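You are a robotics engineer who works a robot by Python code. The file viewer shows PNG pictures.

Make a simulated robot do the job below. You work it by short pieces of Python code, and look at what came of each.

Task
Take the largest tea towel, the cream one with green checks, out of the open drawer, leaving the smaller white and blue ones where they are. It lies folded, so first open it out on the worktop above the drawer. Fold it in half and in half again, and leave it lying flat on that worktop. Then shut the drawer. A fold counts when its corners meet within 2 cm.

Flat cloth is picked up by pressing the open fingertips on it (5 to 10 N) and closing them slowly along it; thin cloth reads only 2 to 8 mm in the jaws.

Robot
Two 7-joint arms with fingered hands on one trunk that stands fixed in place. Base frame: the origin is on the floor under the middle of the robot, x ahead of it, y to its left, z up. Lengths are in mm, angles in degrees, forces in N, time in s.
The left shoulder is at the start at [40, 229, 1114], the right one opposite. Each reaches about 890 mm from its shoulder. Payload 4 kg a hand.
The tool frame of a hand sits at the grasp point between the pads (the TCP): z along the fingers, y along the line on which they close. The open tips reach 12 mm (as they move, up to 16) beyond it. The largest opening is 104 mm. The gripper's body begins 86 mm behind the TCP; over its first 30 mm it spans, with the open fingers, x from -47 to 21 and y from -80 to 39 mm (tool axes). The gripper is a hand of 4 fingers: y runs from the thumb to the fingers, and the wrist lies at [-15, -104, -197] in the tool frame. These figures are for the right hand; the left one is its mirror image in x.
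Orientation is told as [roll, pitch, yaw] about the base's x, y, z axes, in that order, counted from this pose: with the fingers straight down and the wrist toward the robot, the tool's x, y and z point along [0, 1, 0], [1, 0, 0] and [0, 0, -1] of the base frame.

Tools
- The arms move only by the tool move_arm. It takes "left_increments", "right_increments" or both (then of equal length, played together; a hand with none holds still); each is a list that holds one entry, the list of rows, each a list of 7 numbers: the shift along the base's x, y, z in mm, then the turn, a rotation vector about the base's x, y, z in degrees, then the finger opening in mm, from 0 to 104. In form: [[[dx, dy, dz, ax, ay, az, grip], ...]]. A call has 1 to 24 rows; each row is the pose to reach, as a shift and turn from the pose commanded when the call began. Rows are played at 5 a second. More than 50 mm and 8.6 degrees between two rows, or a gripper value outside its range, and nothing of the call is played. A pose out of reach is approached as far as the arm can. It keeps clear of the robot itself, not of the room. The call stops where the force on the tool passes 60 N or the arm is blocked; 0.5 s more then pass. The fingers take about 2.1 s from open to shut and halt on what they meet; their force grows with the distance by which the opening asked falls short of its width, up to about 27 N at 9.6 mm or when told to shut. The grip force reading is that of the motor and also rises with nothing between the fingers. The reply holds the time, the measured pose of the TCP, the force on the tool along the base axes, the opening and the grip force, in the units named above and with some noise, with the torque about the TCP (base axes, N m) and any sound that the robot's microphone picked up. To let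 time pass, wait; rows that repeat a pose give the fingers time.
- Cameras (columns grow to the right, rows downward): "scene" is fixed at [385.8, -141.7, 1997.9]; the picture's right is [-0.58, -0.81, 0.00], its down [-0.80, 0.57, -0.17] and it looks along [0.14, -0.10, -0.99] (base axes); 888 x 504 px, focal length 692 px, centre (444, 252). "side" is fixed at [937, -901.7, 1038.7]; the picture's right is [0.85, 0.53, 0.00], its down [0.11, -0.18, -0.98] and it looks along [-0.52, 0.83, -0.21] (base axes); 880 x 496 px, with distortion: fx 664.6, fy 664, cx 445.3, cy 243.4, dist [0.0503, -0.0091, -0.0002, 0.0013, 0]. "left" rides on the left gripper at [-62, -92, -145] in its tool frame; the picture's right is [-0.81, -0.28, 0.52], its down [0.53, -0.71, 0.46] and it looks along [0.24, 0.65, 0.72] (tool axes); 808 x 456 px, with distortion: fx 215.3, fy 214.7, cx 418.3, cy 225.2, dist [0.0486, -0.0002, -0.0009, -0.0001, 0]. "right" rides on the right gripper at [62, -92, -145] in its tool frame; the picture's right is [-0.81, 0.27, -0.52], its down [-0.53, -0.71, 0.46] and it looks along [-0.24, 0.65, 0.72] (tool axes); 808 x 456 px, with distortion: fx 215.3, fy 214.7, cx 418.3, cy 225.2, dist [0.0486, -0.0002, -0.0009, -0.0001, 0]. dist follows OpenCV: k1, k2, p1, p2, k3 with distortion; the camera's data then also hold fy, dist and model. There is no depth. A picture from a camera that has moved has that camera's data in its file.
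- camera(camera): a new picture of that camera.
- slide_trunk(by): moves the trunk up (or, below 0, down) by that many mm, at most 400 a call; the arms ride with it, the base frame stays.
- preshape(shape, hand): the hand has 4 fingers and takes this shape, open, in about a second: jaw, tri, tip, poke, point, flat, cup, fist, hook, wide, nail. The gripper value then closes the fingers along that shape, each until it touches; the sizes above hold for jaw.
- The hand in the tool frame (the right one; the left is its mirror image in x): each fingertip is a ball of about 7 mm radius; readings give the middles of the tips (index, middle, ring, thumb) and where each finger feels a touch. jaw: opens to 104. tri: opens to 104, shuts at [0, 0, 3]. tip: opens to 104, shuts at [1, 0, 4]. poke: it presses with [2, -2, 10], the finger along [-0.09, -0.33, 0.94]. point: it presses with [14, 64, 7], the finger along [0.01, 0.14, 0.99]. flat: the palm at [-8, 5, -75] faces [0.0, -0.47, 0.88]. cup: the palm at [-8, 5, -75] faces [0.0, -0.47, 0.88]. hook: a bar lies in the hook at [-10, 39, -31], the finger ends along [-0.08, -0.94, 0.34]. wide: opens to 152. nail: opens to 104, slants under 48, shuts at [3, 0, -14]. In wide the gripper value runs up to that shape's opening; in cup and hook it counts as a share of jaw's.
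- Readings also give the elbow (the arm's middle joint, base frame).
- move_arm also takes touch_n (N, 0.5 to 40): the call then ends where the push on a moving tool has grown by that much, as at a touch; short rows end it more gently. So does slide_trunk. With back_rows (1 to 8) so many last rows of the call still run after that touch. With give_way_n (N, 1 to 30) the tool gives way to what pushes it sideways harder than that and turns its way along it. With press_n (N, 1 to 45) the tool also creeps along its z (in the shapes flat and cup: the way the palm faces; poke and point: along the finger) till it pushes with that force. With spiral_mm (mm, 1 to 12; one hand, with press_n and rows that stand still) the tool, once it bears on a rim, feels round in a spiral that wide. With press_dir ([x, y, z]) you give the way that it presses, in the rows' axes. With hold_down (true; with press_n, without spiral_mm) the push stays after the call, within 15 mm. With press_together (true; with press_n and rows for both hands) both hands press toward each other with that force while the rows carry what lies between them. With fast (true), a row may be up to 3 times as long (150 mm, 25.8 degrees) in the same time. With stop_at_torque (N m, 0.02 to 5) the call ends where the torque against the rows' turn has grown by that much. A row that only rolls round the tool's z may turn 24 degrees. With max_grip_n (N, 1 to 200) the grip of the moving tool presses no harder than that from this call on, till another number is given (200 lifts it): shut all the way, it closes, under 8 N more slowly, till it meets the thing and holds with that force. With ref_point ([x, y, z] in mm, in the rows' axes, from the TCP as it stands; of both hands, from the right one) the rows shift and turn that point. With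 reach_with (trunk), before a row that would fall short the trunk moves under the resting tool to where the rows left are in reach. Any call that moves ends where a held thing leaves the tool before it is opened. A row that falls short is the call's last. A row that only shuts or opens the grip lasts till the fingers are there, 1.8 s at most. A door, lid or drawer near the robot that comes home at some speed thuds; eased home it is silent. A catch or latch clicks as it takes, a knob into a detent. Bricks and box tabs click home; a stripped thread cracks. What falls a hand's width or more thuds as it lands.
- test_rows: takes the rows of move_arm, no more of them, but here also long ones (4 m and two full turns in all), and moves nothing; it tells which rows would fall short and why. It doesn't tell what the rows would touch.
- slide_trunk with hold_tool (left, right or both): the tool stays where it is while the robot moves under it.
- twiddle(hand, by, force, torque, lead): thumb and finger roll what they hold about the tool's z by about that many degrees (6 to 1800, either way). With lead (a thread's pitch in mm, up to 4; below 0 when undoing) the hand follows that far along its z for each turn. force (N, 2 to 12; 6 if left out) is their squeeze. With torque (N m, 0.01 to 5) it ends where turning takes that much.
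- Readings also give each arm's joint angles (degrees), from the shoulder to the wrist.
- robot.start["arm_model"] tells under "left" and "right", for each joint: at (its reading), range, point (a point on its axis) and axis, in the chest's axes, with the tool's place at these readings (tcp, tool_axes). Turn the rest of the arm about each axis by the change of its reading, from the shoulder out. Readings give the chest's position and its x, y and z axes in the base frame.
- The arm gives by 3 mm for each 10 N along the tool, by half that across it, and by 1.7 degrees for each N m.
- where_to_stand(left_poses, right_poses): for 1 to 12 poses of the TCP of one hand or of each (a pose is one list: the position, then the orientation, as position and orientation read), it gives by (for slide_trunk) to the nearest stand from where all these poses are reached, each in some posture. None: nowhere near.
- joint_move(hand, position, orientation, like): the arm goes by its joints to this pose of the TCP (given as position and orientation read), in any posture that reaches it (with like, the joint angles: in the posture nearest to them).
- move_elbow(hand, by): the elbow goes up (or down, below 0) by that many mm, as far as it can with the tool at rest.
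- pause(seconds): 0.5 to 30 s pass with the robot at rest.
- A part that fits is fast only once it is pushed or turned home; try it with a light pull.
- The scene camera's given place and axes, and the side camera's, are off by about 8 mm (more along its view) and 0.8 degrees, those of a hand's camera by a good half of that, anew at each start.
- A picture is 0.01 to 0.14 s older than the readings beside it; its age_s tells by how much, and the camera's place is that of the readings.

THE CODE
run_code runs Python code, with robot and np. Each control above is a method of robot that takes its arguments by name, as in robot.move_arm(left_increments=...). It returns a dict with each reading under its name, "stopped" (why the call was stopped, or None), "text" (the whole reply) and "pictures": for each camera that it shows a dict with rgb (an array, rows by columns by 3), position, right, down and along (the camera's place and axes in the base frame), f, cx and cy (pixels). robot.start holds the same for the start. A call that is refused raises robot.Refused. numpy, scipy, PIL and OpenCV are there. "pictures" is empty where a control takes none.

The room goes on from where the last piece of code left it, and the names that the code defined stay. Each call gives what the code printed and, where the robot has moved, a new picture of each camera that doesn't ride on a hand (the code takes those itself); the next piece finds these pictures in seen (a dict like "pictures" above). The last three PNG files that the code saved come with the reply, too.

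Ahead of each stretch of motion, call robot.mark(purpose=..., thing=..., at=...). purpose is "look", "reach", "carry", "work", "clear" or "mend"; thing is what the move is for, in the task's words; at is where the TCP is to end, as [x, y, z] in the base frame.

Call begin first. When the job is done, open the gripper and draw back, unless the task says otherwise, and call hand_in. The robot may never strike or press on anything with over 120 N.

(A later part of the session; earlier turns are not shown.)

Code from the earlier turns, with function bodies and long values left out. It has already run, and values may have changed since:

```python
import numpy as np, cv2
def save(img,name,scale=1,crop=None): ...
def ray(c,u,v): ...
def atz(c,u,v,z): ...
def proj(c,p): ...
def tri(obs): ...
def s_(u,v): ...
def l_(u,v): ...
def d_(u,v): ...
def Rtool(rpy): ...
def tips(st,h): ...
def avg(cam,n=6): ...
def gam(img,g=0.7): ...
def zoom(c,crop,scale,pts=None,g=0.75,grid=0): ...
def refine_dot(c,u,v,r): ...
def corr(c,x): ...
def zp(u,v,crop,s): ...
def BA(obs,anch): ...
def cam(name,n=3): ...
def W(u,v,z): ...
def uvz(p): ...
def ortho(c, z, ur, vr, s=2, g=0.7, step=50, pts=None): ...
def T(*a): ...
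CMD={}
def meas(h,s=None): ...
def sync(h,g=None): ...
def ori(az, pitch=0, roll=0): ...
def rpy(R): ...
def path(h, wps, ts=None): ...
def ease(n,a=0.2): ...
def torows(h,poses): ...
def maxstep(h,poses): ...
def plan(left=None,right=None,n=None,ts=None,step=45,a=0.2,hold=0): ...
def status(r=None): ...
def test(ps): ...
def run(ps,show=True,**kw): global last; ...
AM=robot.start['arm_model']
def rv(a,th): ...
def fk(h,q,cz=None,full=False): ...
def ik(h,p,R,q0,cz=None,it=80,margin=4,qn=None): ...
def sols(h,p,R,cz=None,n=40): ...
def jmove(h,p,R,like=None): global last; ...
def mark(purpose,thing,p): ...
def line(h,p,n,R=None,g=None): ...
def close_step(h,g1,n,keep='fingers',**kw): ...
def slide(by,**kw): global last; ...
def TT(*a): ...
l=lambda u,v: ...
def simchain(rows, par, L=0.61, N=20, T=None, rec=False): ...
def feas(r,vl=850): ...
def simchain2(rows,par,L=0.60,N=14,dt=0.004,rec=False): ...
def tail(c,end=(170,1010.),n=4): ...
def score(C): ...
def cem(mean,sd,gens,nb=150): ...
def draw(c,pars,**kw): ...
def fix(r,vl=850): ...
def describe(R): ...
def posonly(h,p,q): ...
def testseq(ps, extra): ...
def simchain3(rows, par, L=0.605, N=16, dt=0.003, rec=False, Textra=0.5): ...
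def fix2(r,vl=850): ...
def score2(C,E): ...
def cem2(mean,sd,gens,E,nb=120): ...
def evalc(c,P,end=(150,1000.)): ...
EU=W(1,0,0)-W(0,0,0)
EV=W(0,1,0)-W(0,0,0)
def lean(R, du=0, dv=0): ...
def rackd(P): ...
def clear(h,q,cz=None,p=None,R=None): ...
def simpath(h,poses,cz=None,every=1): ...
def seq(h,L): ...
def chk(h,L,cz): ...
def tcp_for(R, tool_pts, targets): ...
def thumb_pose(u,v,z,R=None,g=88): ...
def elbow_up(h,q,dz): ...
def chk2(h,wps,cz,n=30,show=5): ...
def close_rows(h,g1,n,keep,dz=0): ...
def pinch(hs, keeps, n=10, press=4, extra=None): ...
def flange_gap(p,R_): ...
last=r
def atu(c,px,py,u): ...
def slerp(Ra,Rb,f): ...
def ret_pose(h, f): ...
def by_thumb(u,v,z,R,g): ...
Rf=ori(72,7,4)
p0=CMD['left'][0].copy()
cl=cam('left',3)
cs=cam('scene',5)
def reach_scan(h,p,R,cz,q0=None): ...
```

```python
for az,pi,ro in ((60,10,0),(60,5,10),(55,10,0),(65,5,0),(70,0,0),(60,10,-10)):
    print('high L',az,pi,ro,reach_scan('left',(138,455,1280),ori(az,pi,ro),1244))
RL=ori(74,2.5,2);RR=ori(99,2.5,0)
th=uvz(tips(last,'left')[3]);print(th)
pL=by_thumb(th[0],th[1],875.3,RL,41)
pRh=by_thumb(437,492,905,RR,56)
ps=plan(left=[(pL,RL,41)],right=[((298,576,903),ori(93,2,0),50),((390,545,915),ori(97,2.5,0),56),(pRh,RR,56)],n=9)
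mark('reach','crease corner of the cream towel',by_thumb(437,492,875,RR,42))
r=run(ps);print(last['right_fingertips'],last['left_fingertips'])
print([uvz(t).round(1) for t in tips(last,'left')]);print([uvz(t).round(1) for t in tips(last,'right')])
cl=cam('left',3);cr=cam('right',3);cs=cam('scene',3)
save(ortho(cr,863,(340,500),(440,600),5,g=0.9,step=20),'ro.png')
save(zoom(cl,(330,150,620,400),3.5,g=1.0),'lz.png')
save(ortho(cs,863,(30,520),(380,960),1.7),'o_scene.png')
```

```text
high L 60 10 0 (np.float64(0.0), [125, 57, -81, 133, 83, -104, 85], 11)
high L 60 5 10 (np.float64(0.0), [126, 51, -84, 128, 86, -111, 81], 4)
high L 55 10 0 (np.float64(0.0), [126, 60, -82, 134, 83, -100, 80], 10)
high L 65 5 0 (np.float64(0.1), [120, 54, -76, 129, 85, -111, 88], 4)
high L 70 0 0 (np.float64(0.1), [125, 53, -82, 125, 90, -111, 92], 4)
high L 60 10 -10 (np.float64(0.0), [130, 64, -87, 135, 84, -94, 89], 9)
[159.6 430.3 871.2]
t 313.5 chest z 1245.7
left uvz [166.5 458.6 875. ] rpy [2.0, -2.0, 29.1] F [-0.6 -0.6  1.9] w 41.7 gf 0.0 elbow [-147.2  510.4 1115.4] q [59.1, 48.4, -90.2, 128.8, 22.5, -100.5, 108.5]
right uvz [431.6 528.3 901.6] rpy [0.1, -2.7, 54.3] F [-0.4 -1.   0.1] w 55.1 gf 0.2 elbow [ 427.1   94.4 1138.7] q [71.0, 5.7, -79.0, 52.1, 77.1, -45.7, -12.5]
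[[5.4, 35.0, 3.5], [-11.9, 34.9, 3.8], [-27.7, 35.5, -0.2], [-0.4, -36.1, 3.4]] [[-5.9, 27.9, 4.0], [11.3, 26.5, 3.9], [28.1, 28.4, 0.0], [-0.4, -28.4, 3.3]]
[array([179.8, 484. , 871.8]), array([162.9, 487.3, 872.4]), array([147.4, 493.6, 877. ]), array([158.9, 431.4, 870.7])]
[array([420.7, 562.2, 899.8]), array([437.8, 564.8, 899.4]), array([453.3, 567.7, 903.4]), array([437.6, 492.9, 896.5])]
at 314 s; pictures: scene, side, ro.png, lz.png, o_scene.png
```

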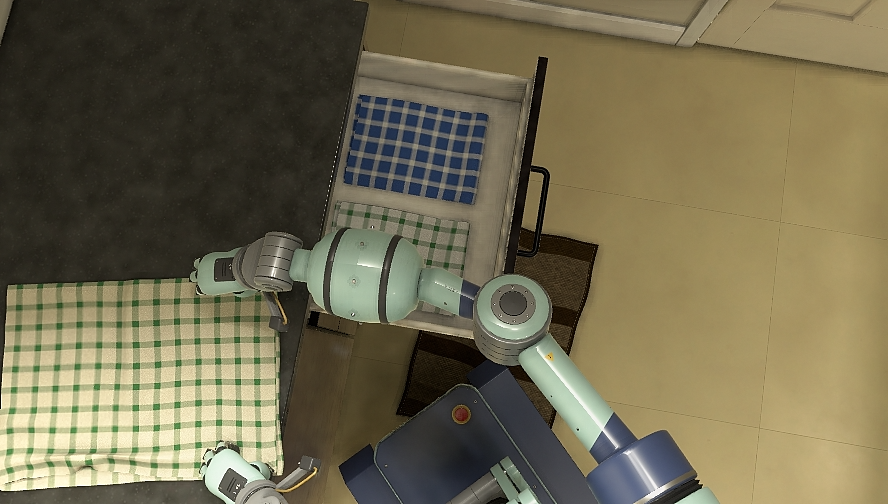

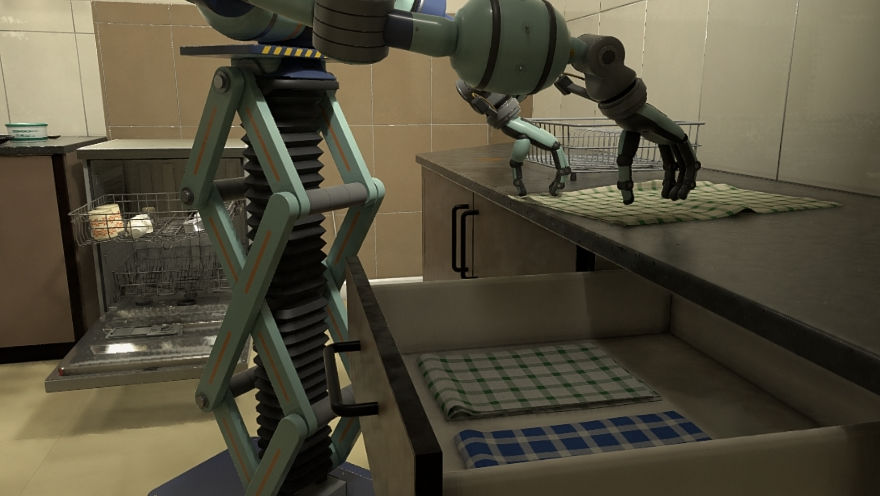

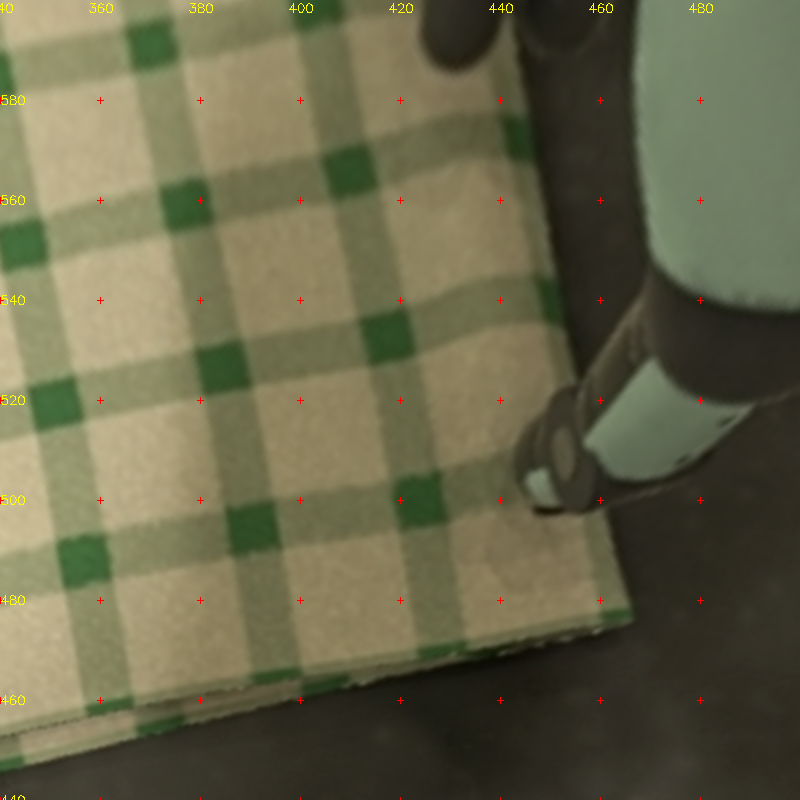

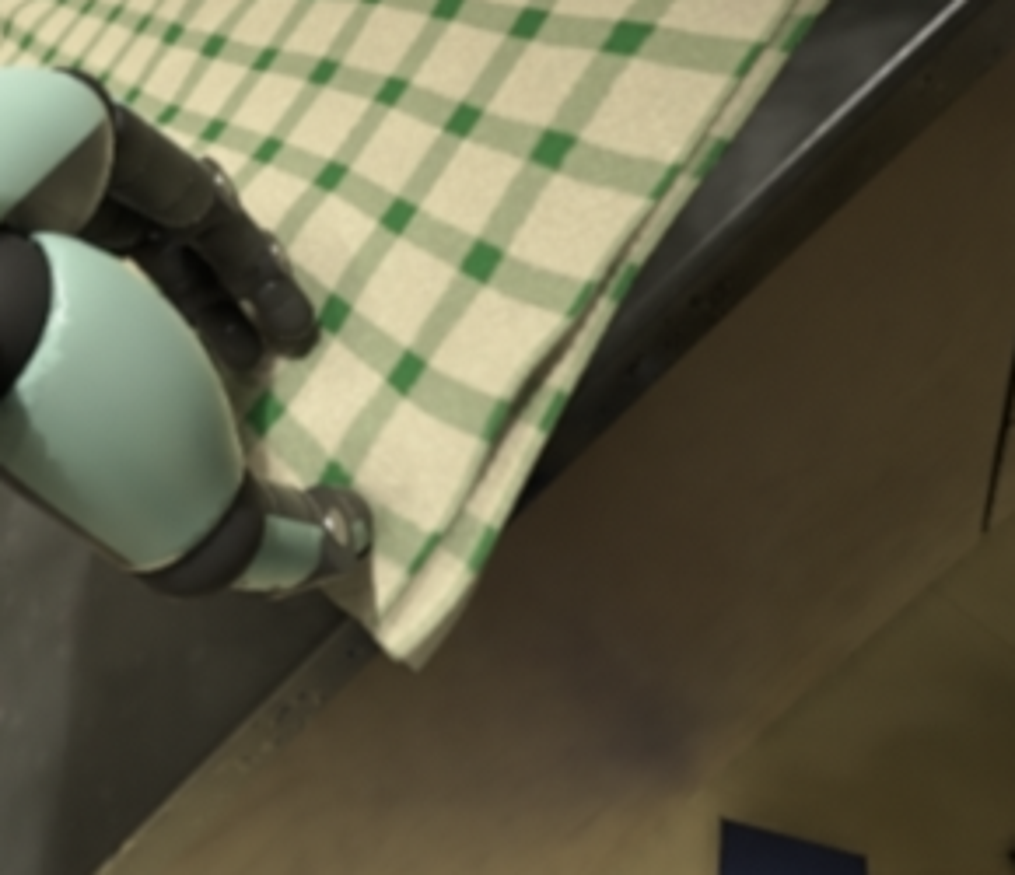

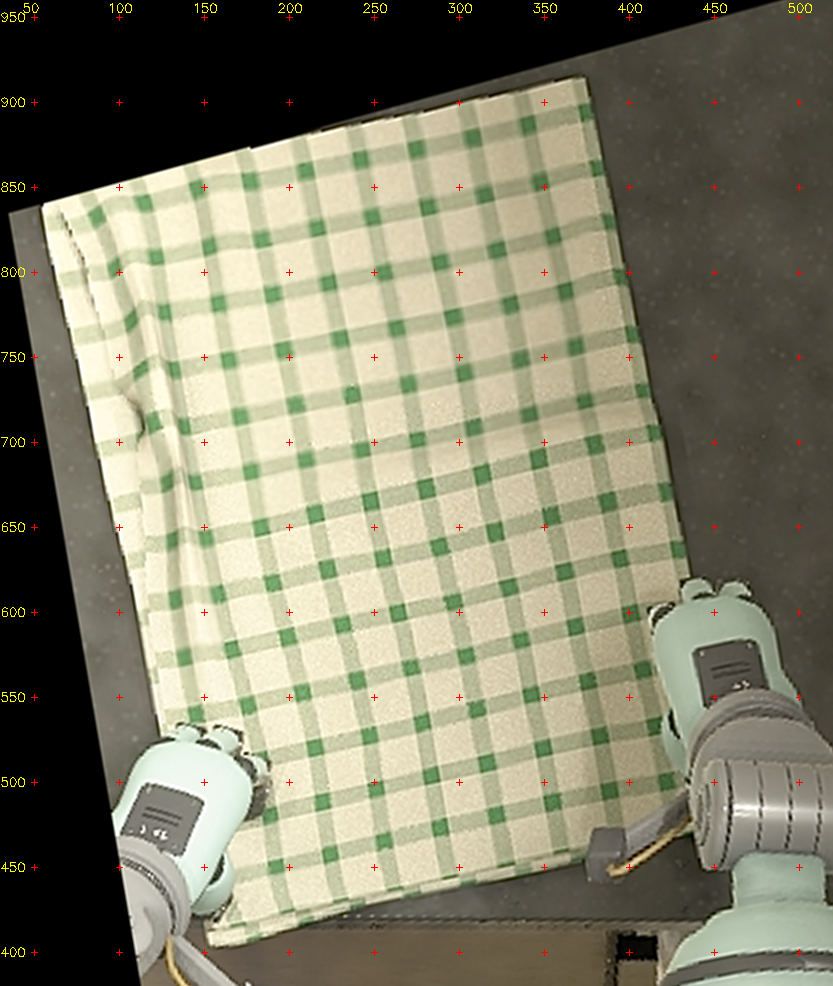

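```python
pR=by_thumb(437.5,481.5,875.5,RR,42)
r=run(plan(right=[(by_thumb(437.5,483,888,RR,45),RR,45),(pR,RR,42)],n=5))
print([uvz(t).round(1) for t in tips(last,'right')])
mark('work','pinch the front edge of the halved towel',(427,530,874))
ps={h:[tuple(CMD[h])]*2+close_rows(h,11,8,'fingers') for h in ('left','right')}
r=run(ps,press_n=4.5,press_dir=[0,0,-1]);print(r['stopped'])
for h in ('left','right'): print([uvz(t).round(1) for t in tips(last,h)])
cl=cam('left',3);cr=cam('right',3);cd=cam('side',3)
save(zoom(cl,(330,150,620,400),3.5,g=1.0),'lz.png')
save(zoom(cr,(250,150,540,400),3.5,g=0.8),'rz.png')
save(zoom(cd,(490,150,880,240),4,g=0.7),'s_zoom.png')
```

```text
t 315.3 chest z 1243.0
left uvz [166.4 458.3 875. ] rpy [2.2, -2.3, 29.1] F [-0.3  0.1  1.2] w 40.9 gf 0.1 elbow [-145.6  511.  1116.4] q [59.3, 48.4, -90.1, 129.0, 22.6, -100.8, 108.5]
right uvz [434.3 510.6 875.3] rpy [0.0, -2.8, 54.3] F [-0.4 -0.3  4.2] w 41.8 gf 6.5 elbow [ 436.6   77.  1127. ] q [69.5, 8.8, -82.0, 55.7, 76.9, -42.7, -10.9]
[array([423.9, 535.9, 872.4]), array([440.7, 540.1, 871.9]), array([457.3, 541.7, 877. ]), array([438.6, 483.5, 870.7])]
t 317.9 chest z 1244.4
left uvz [171.8 472.3 873.1] rpy [1.9, -2.4, 29.1] F [-0.8 -1.8  6. ] w 13.5 gf 11.5 elbow [-151.6  512.3 1115.8] q [59.3, 49.0, -89.6, 126.7, 22.6, -98.2, 107.0]
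right uvz [431.5 524.9 870.1] rpy [-0.2, -2.8, 54.4] F [ 0.8 -0.1  5.8] w 15.2 gf 12.0 elbow [ 421.    96.2 1126. ] q [69.3, 4.8, -80.8, 49.0, 78.7, -42.4, -15.1]
None
[array([179.3, 479.3, 870.7]), array([164.5, 487.4, 870.8]), array([148.8, 489.8, 874.7]), array([171.5, 466.5, 872.8])]
[array([424. , 533.7, 868.3]), array([440.2, 538.7, 868.6]), array([457.5, 541.3, 870.1]), array([430.6, 519.6, 869.6])]
at 318 s; pictures: scene, side, lz.png, rz.png, s_zoom.png
```

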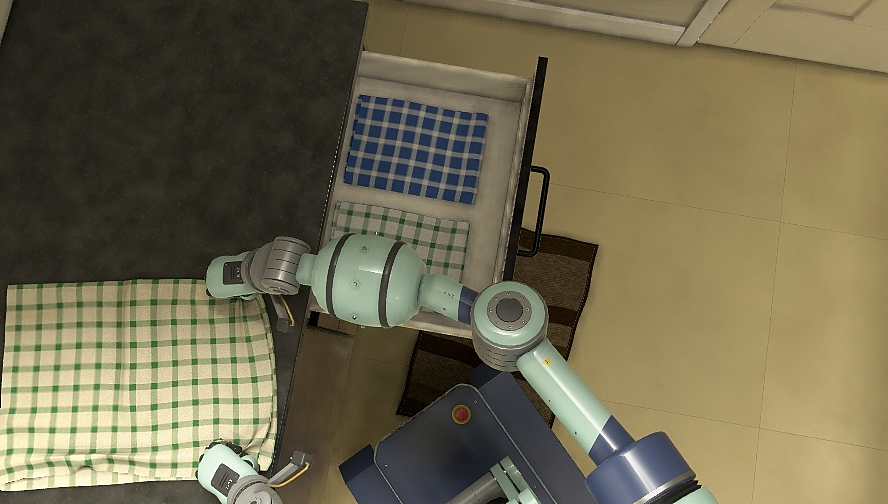

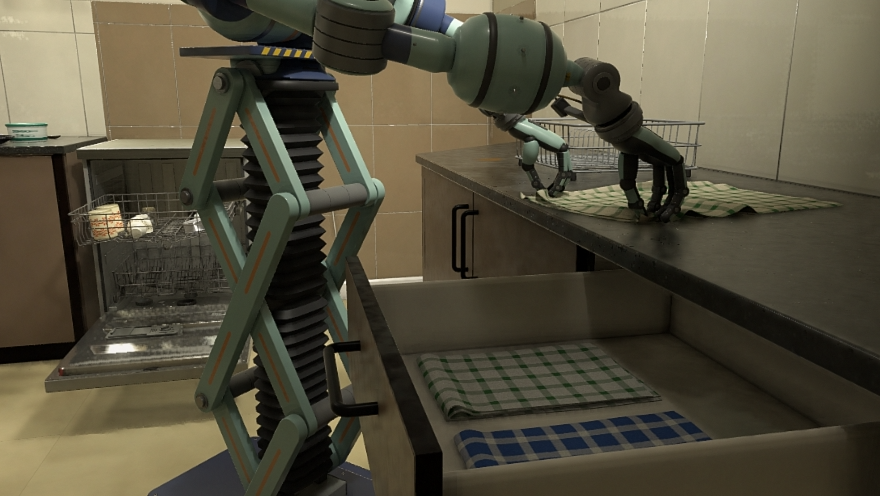

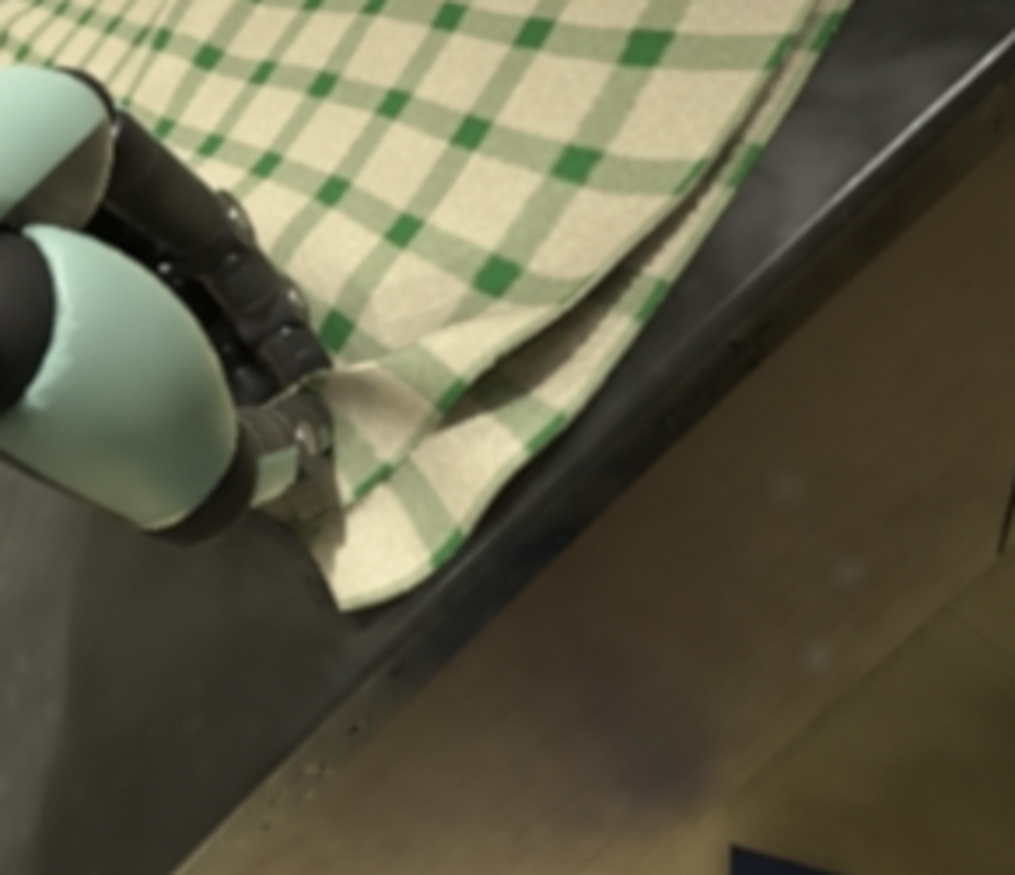

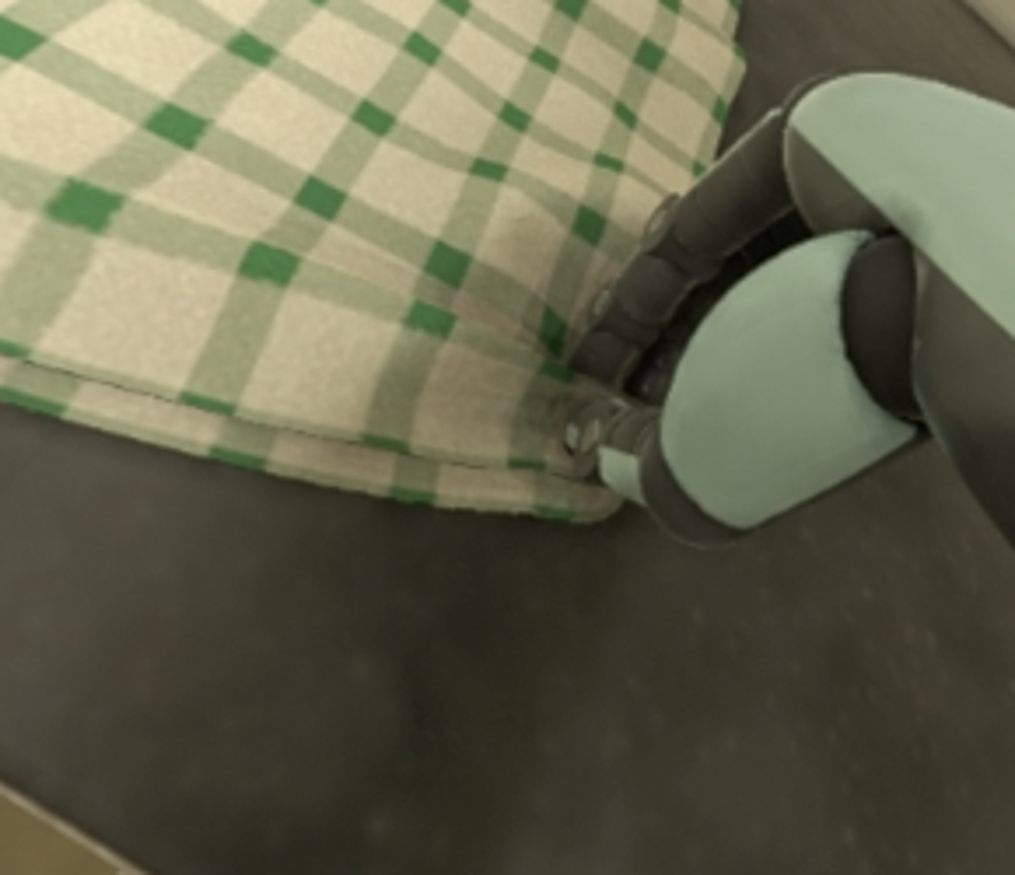

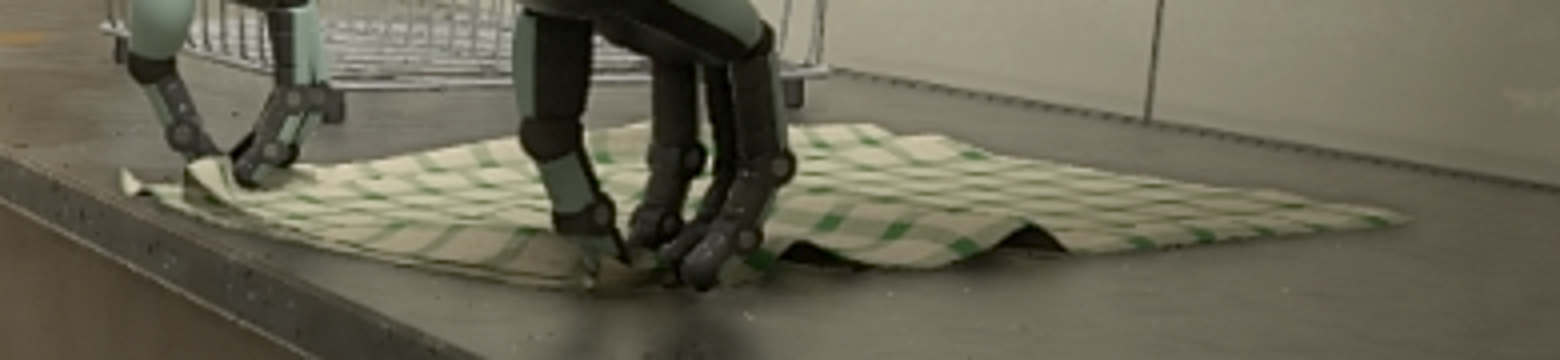

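```python
cl=cam('left',8);cr=cam('right',8);cd=cam('side',8)
def enh(im,lo=2,hi=99):
    a,b=np.percentile(im,(lo,hi));return np.clip((im.astype(float)-a)/(b-a)*255,0,255).astype(np.uint8)
save(enh(zoom(cl,(385,225,495,335),9,g=0.7)),'lz.png')
save(enh(zoom(cr,(355,220,455,310),10,g=0.6)),'rz.png')
save(np.vstack([enh(zoom(cd,(505,175,605,215),12,g=0.6)),enh(zoom(cd,(610,190,710,235),12,g=0.6))]),'s_zoom.png')
print(last['text'])
```

```text
time_s: 317.9
left_position: [454.7, 214.1, 873.1]
left_orientation: [1.9, -2.4, 29.1]
left_wrist_force: [-1.8, -0.7, 6.0]
left_wrist_torque: [0.01, -0.02, 0.02]
left_gripper_width: 13.5
left_grasp_force: 11.5
left_shape: jaw
left_fingertips: [[-5.4, 8.7, 2.6], [11.1, 12.4, 3.2], [27.0, 10.5, -0.3], [-1.4, -5.7, 0.0]]
left_joint angles: [59.3, 49.0, -89.6, 126.7, 22.6, -98.2, 107.0]
left_elbow: [253.4, 470.3, 1115.8]
right_position: [676.0, 68.4, 870.1]
right_orientation: [-0.2, -2.8, 54.4]
right_wrist_force: [0.5, -0.6, 5.8]
right_wrist_torque: [0.02, 0.02, -0.01]
right_gripper_width: 15.2
right_grasp_force: 12.0
right_shape: jaw
right_fingertips: [[6.0, 9.8, 2.3], [-10.8, 12.2, 2.1], [-28.3, 12.0, 0.7], [1.7, -5.1, 0.2]]
right_joint angles: [69.3, 4.8, -80.8, 49.0, 78.7, -42.4, -15.1]
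right_elbow: [366.5, -228.4, 1126.0]
left joints allow a turn about the tool's z of: [270.0, -70.0]
right joints allow a turn about the tool's z of: [90.0, -10.0]
trunk travel left (down, up): [-449.0, 58.0]
chest position: [15.5, -0.2, 1244.4]
chest axes: [[0.9999, 0.0, -0.0123], [0.0, 1.0, 0.0004], [0.0123, -0.0004, 0.9999]]
stops so far: 1, the hardest at 97 N
at 318 s; pictures: lz.png, rz.png, s_zoom.png
```

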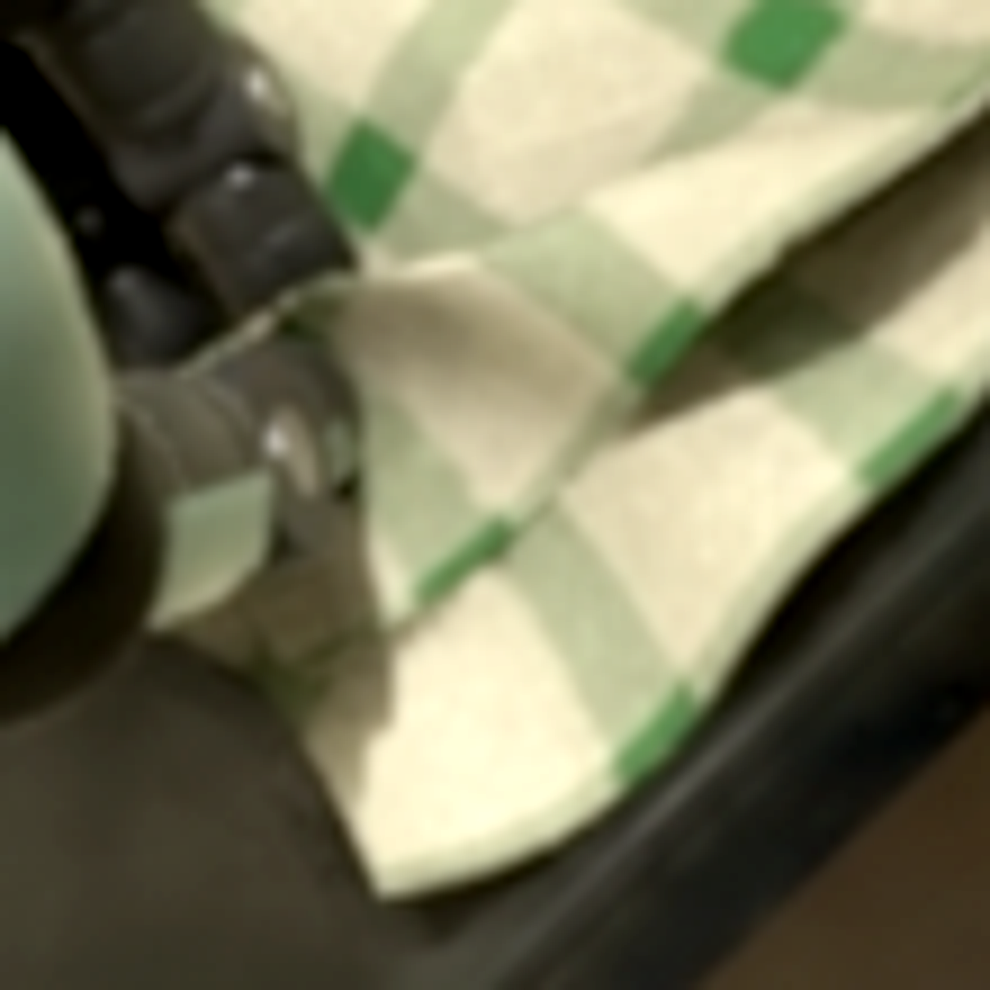

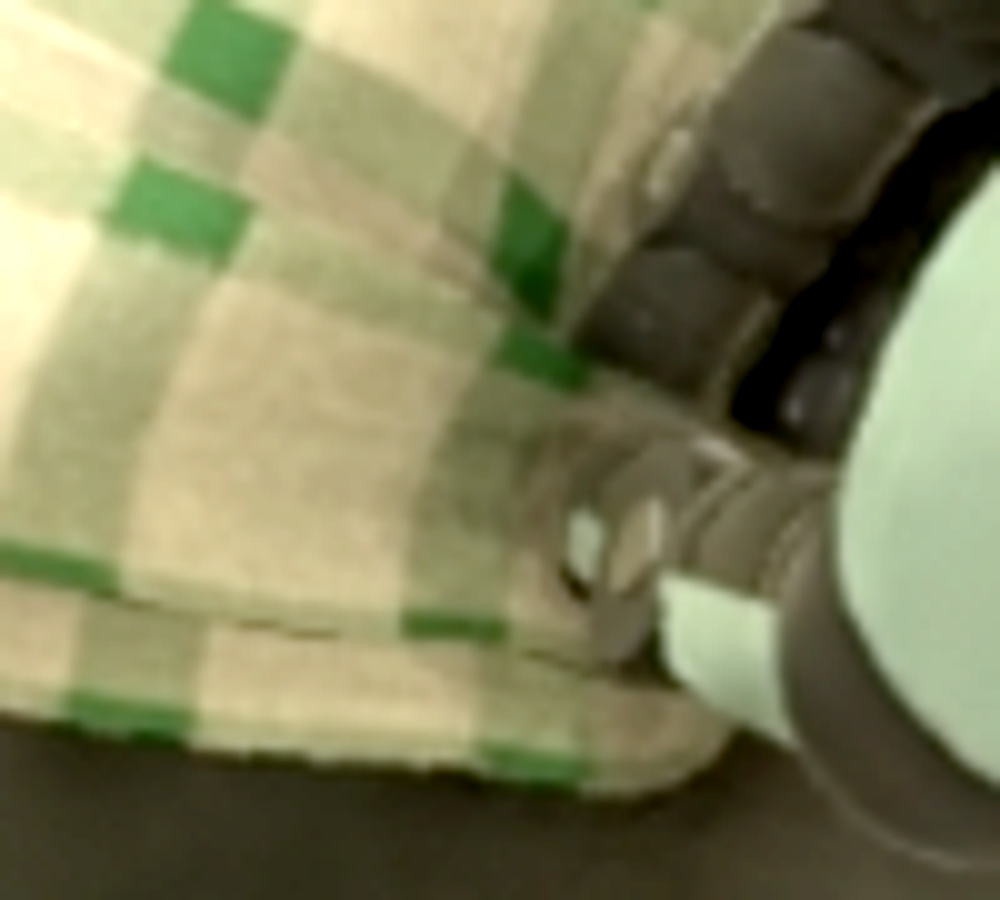

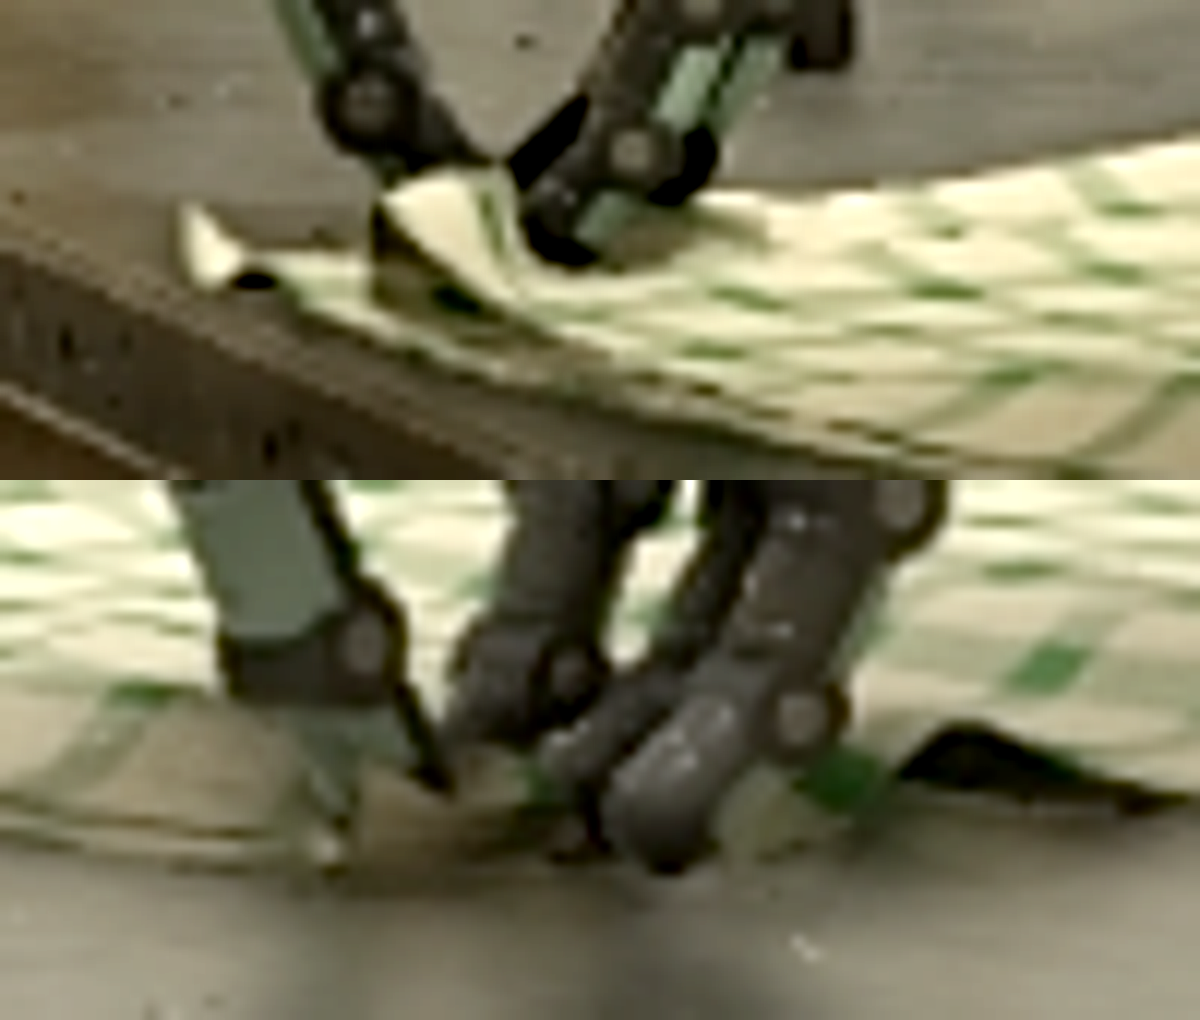

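```python
mark('work','fold the cream towel a second time',(400,455,1280))
pl=uvz(CMD['left'][0]);pr=uvz(CMD['right'][0])
ps={'left':seq('left',[((pl[0],pl[1],pl[2]+dz),RL,0) for dz in (0,0,4,12,24,38,50)]),
    'right':seq('right',[((pr[0],pr[1],pr[2]+dz*1.05),RR,0) for dz in (0,0,4,12,24,38,50)])}
r=run(ps);print(r['stopped'],last['left_fingertips'],last['right_fingertips'])
cl=cam('left',4);cr=cam('right',4);cd=cam('side',4)
save(zoom(cl,(330,150,620,400),3.5,g=0.9),'lz.png')
save(zoom(cr,(130,130,540,400),3,g=0.8),'rz.png')
save(enh(zoom(cd,(490,140,760,240),5.5,g=0.7)),'s_zoom.png')
```

```text
t 319.8 chest z 1243.4
left uvz [171.6 473.9 919.8] rpy [2.0, -2.3, 29.0] F [-0.1  0.6  1.4] w 5.7 gf 11.8 elbow [-146.9  516.6 1132.9] q [62.8, 50.1, -85.1, 131.1, 28.5, -103.1, 104.7]
right uvz [431.6 526.3 920.6] rpy [0.0, -2.4, 53.9] F [ 0.3 -0.7 -0.1] w 8.0 gf 12.3 elbow [ 431.9   92.  1147.4] q [73.1, 7.0, -79.8, 55.0, 77.0, -47.2, -9.3]
None [[-5.9, 9.3, 4.2], [11.0, 8.9, 3.3], [28.1, 5.0, 1.1], [-0.6, -5.9, 1.3]] [[5.4, 10.6, 3.6], [-11.2, 10.1, 2.8], [-28.8, 7.2, -0.3], [1.1, -4.4, 0.2]]
at 320 s; pictures: scene, side, lz.png, rz.png, s_zoom.png
```

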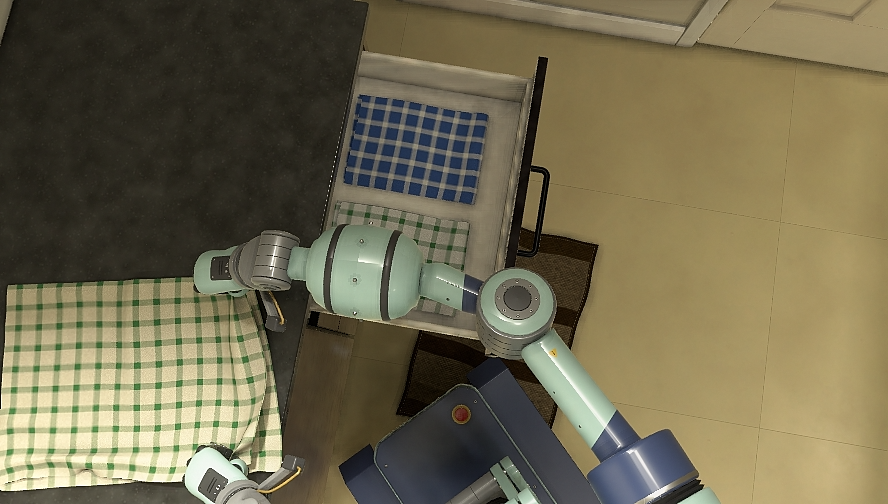

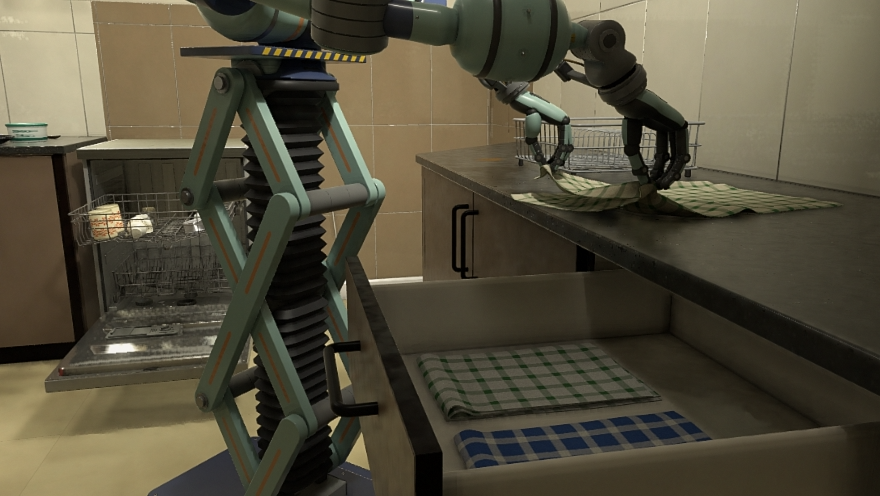

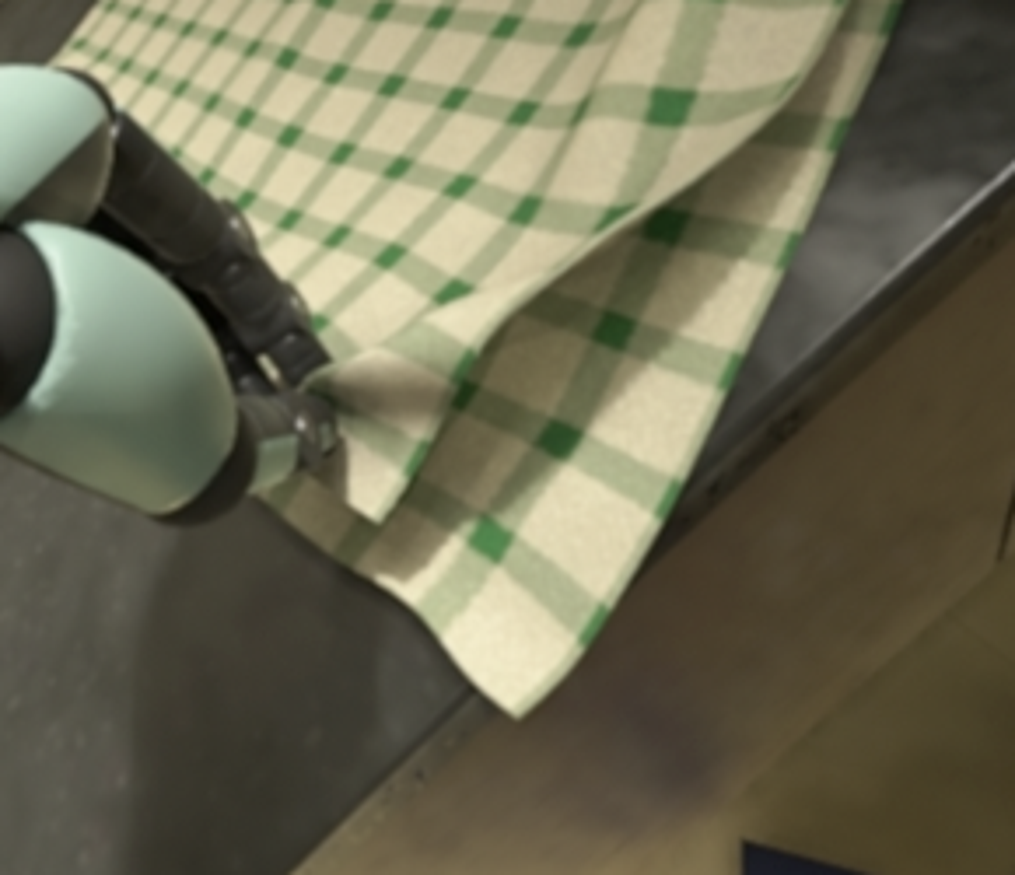

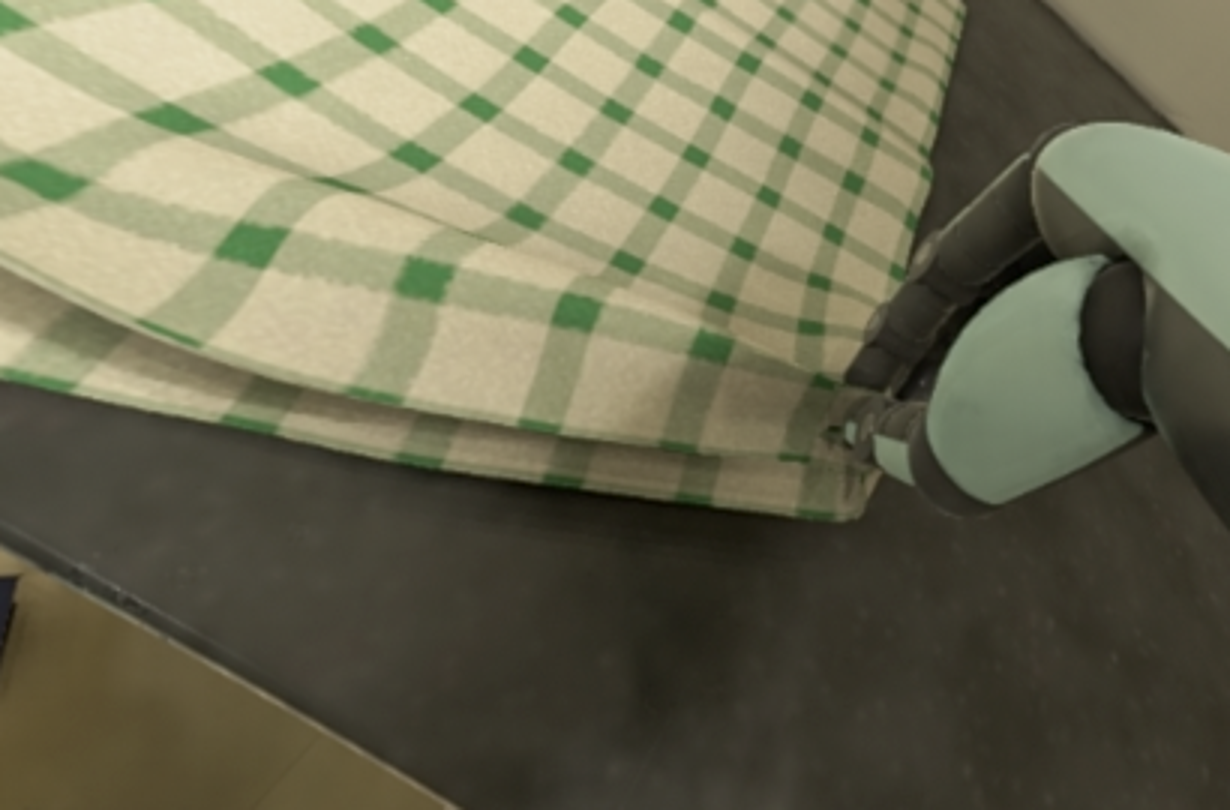

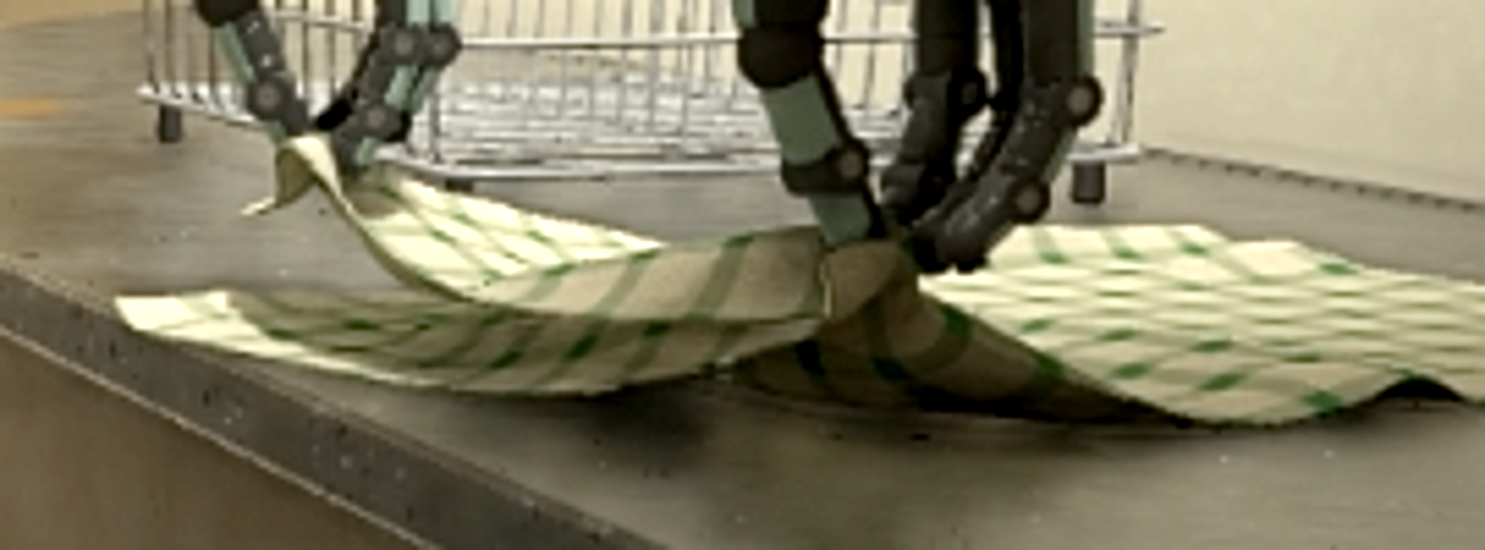

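```python
def at_thumb(p,R,g):
    o=R@np.array([0,-(g/2+7.7),2.8]);return (p[0]-o@EU,p[1]-o@EV,p[2]-o[2])
for az in (45,55,65,75):
  for pi,ro in ((35,0),(45,0),(45,10),(45,-10)):
    R_=ori(az,pi,ro);res=[]
    for th in ((178,385,822),(178,408,825),(178,400,868)):
        p=at_thumb(th,R_,60);e,q,l=reach_scan('left',p,R_,1244);res.append((float(e),l))
    qq=np.array(q,float);pts=fk('left',qq,1244,True)[2]
    print(az,pi,ro,res,q,uvz(pts[3]).round(0),uvz(pts[5]).round(0),clear('left',qq,1244,W(*p),R_)[:2])
cs=cam('scene',4)
save(ortho(cl,862,(110,290),(370,530),5,g=1.0),'lo.png')
save(ortho(cs,863,(30,520),(380,960),1.7),'o_scene.png')
```

```text
45 35 0 [(0.0, 16), (0.0, 17), (0.0, 9)] [55, 50, -109, 135, -32, -91, 104] [-167.  502. 1097.] [  42.  283. 1004.] (('elbow', 100), ('h5', 38))
45 45 0 [(0.0, 18), (0.0, 20), (0.0, 12)] [53, 48, -115, 132, -46, -96, 108] [-162.  496. 1083.] [ 25. 267. 970.] (('elbow', 95), ('h5', 44))
45 45 10 [(0.0, 12), (0.0, 16), (0.0, 13)] [58, 43, -120, 131, -42, -102, 100] [-127.  500. 1088.] [ 39. 258. 970.] (('elbow', 96), ('h5', 50))
45 45 -10 [(0.0, 20), (0.0, 21), (0.0, 13)] [49, 52, -111, 131, -48, -90, 118] [-190.  492. 1082.] [ 14. 282. 962.] (('elbow', 98), ('h5', 37))
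55 35 0 [(0.0, 11), (0.0, 15), (0.0, 11)] [56, 44, -110, 133, -27, -104, 107] [-133.  499. 1086.] [  62.  265. 1001.] (('elbow', 95), ('h5', 38))
55 45 0 [(0.0, 4), (0.0, 9), (0.0, 5)] [55, 41, -116, 130, -40, -110, 109] [-120.  493. 1074.] [ 52. 248. 970.] (('elbow', 92), ('h5', 44))
55 45 10 [(0.1, 4), (0.0, 4), (0.0, 4)] [51, 39, -111, 129, -40, -111, 95] [-116.  482. 1056.] [ 65. 236. 970.] (('elbow', 92), ('h5', 50))
55 45 -10 [(0.0, 9), (0.0, 13), (0.0, 10)] [51, 45, -113, 131, -44, -105, 118] [-150.  490. 1070.] [ 36. 254. 967.] (('elbow', 92), ('h5', 37))
65 35 0 [(0.2, 4), (0.2, 4), (0.1, 4)] [42, 40, -94, 131, -31, -111, 99] [-138.  465. 1032.] [  86.  243. 1002.] (('elbow', 98), ('h5', 38))
65 45 0 [(0.1, 4), (0.0, 4), (0.0, 4)] [35, 39, -93, 127, -47, -111, 96] [-152.  444. 1009.] [ 78. 230. 967.] (('elbow', 113), ('h5', 44))
65 45 10 [(56.7, 4), (0.1, 4), (53.0, 4)] [91, 19, -143, 130, 11, -111, 139] [  37.  493. 1226.] [ 102.  265. 1015.] (('elbow', 221), ('h5', 50))
65 45 -10 [(0.0, 4), (0.0, 4), (0.0, 4)] [38, 41, -98, 128, -46, -111, 110] [-155.  455. 1021.] [ 63. 233. 963.] (('elbow', 104), ('h5', 37))
75 35 0 [(29.7, 4), (23.5, 4), (27.4, 4)] [96, 8, -143, 127, 41, -111, 168] [  92.  456. 1256.] [ 138.  242. 1027.] (('h4', 246), ('h5', 38))
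75 45 0 [(62.4, 4), (56.5, 4), (56.4, 4)] [97, 6, -143, 126, 43, -111, 165] [ 100.  448. 1262.] [ 146.  238. 1028.] (('h5', 249), ('h5', 44))
75 45 10 [(58.3, 4), (53.7, 4), (51.6, 4)] [97, 2, -143, 123, 47, -111, 157] [ 118.  431. 1262.] [ 161.  228. 1022.] (('h5', 255), ('h5', 50))
75 45 -10 [(66.4, 4), (0.0, 4), (62.1, 4)] [94, 14, -143, 129, 30, -111, 168] [  63.  478. 1244.] [ 119.  256. 1024.] (('h4', 241), ('h5', 37))
at 320 s; pictures: lo.png, o_scene.png
```

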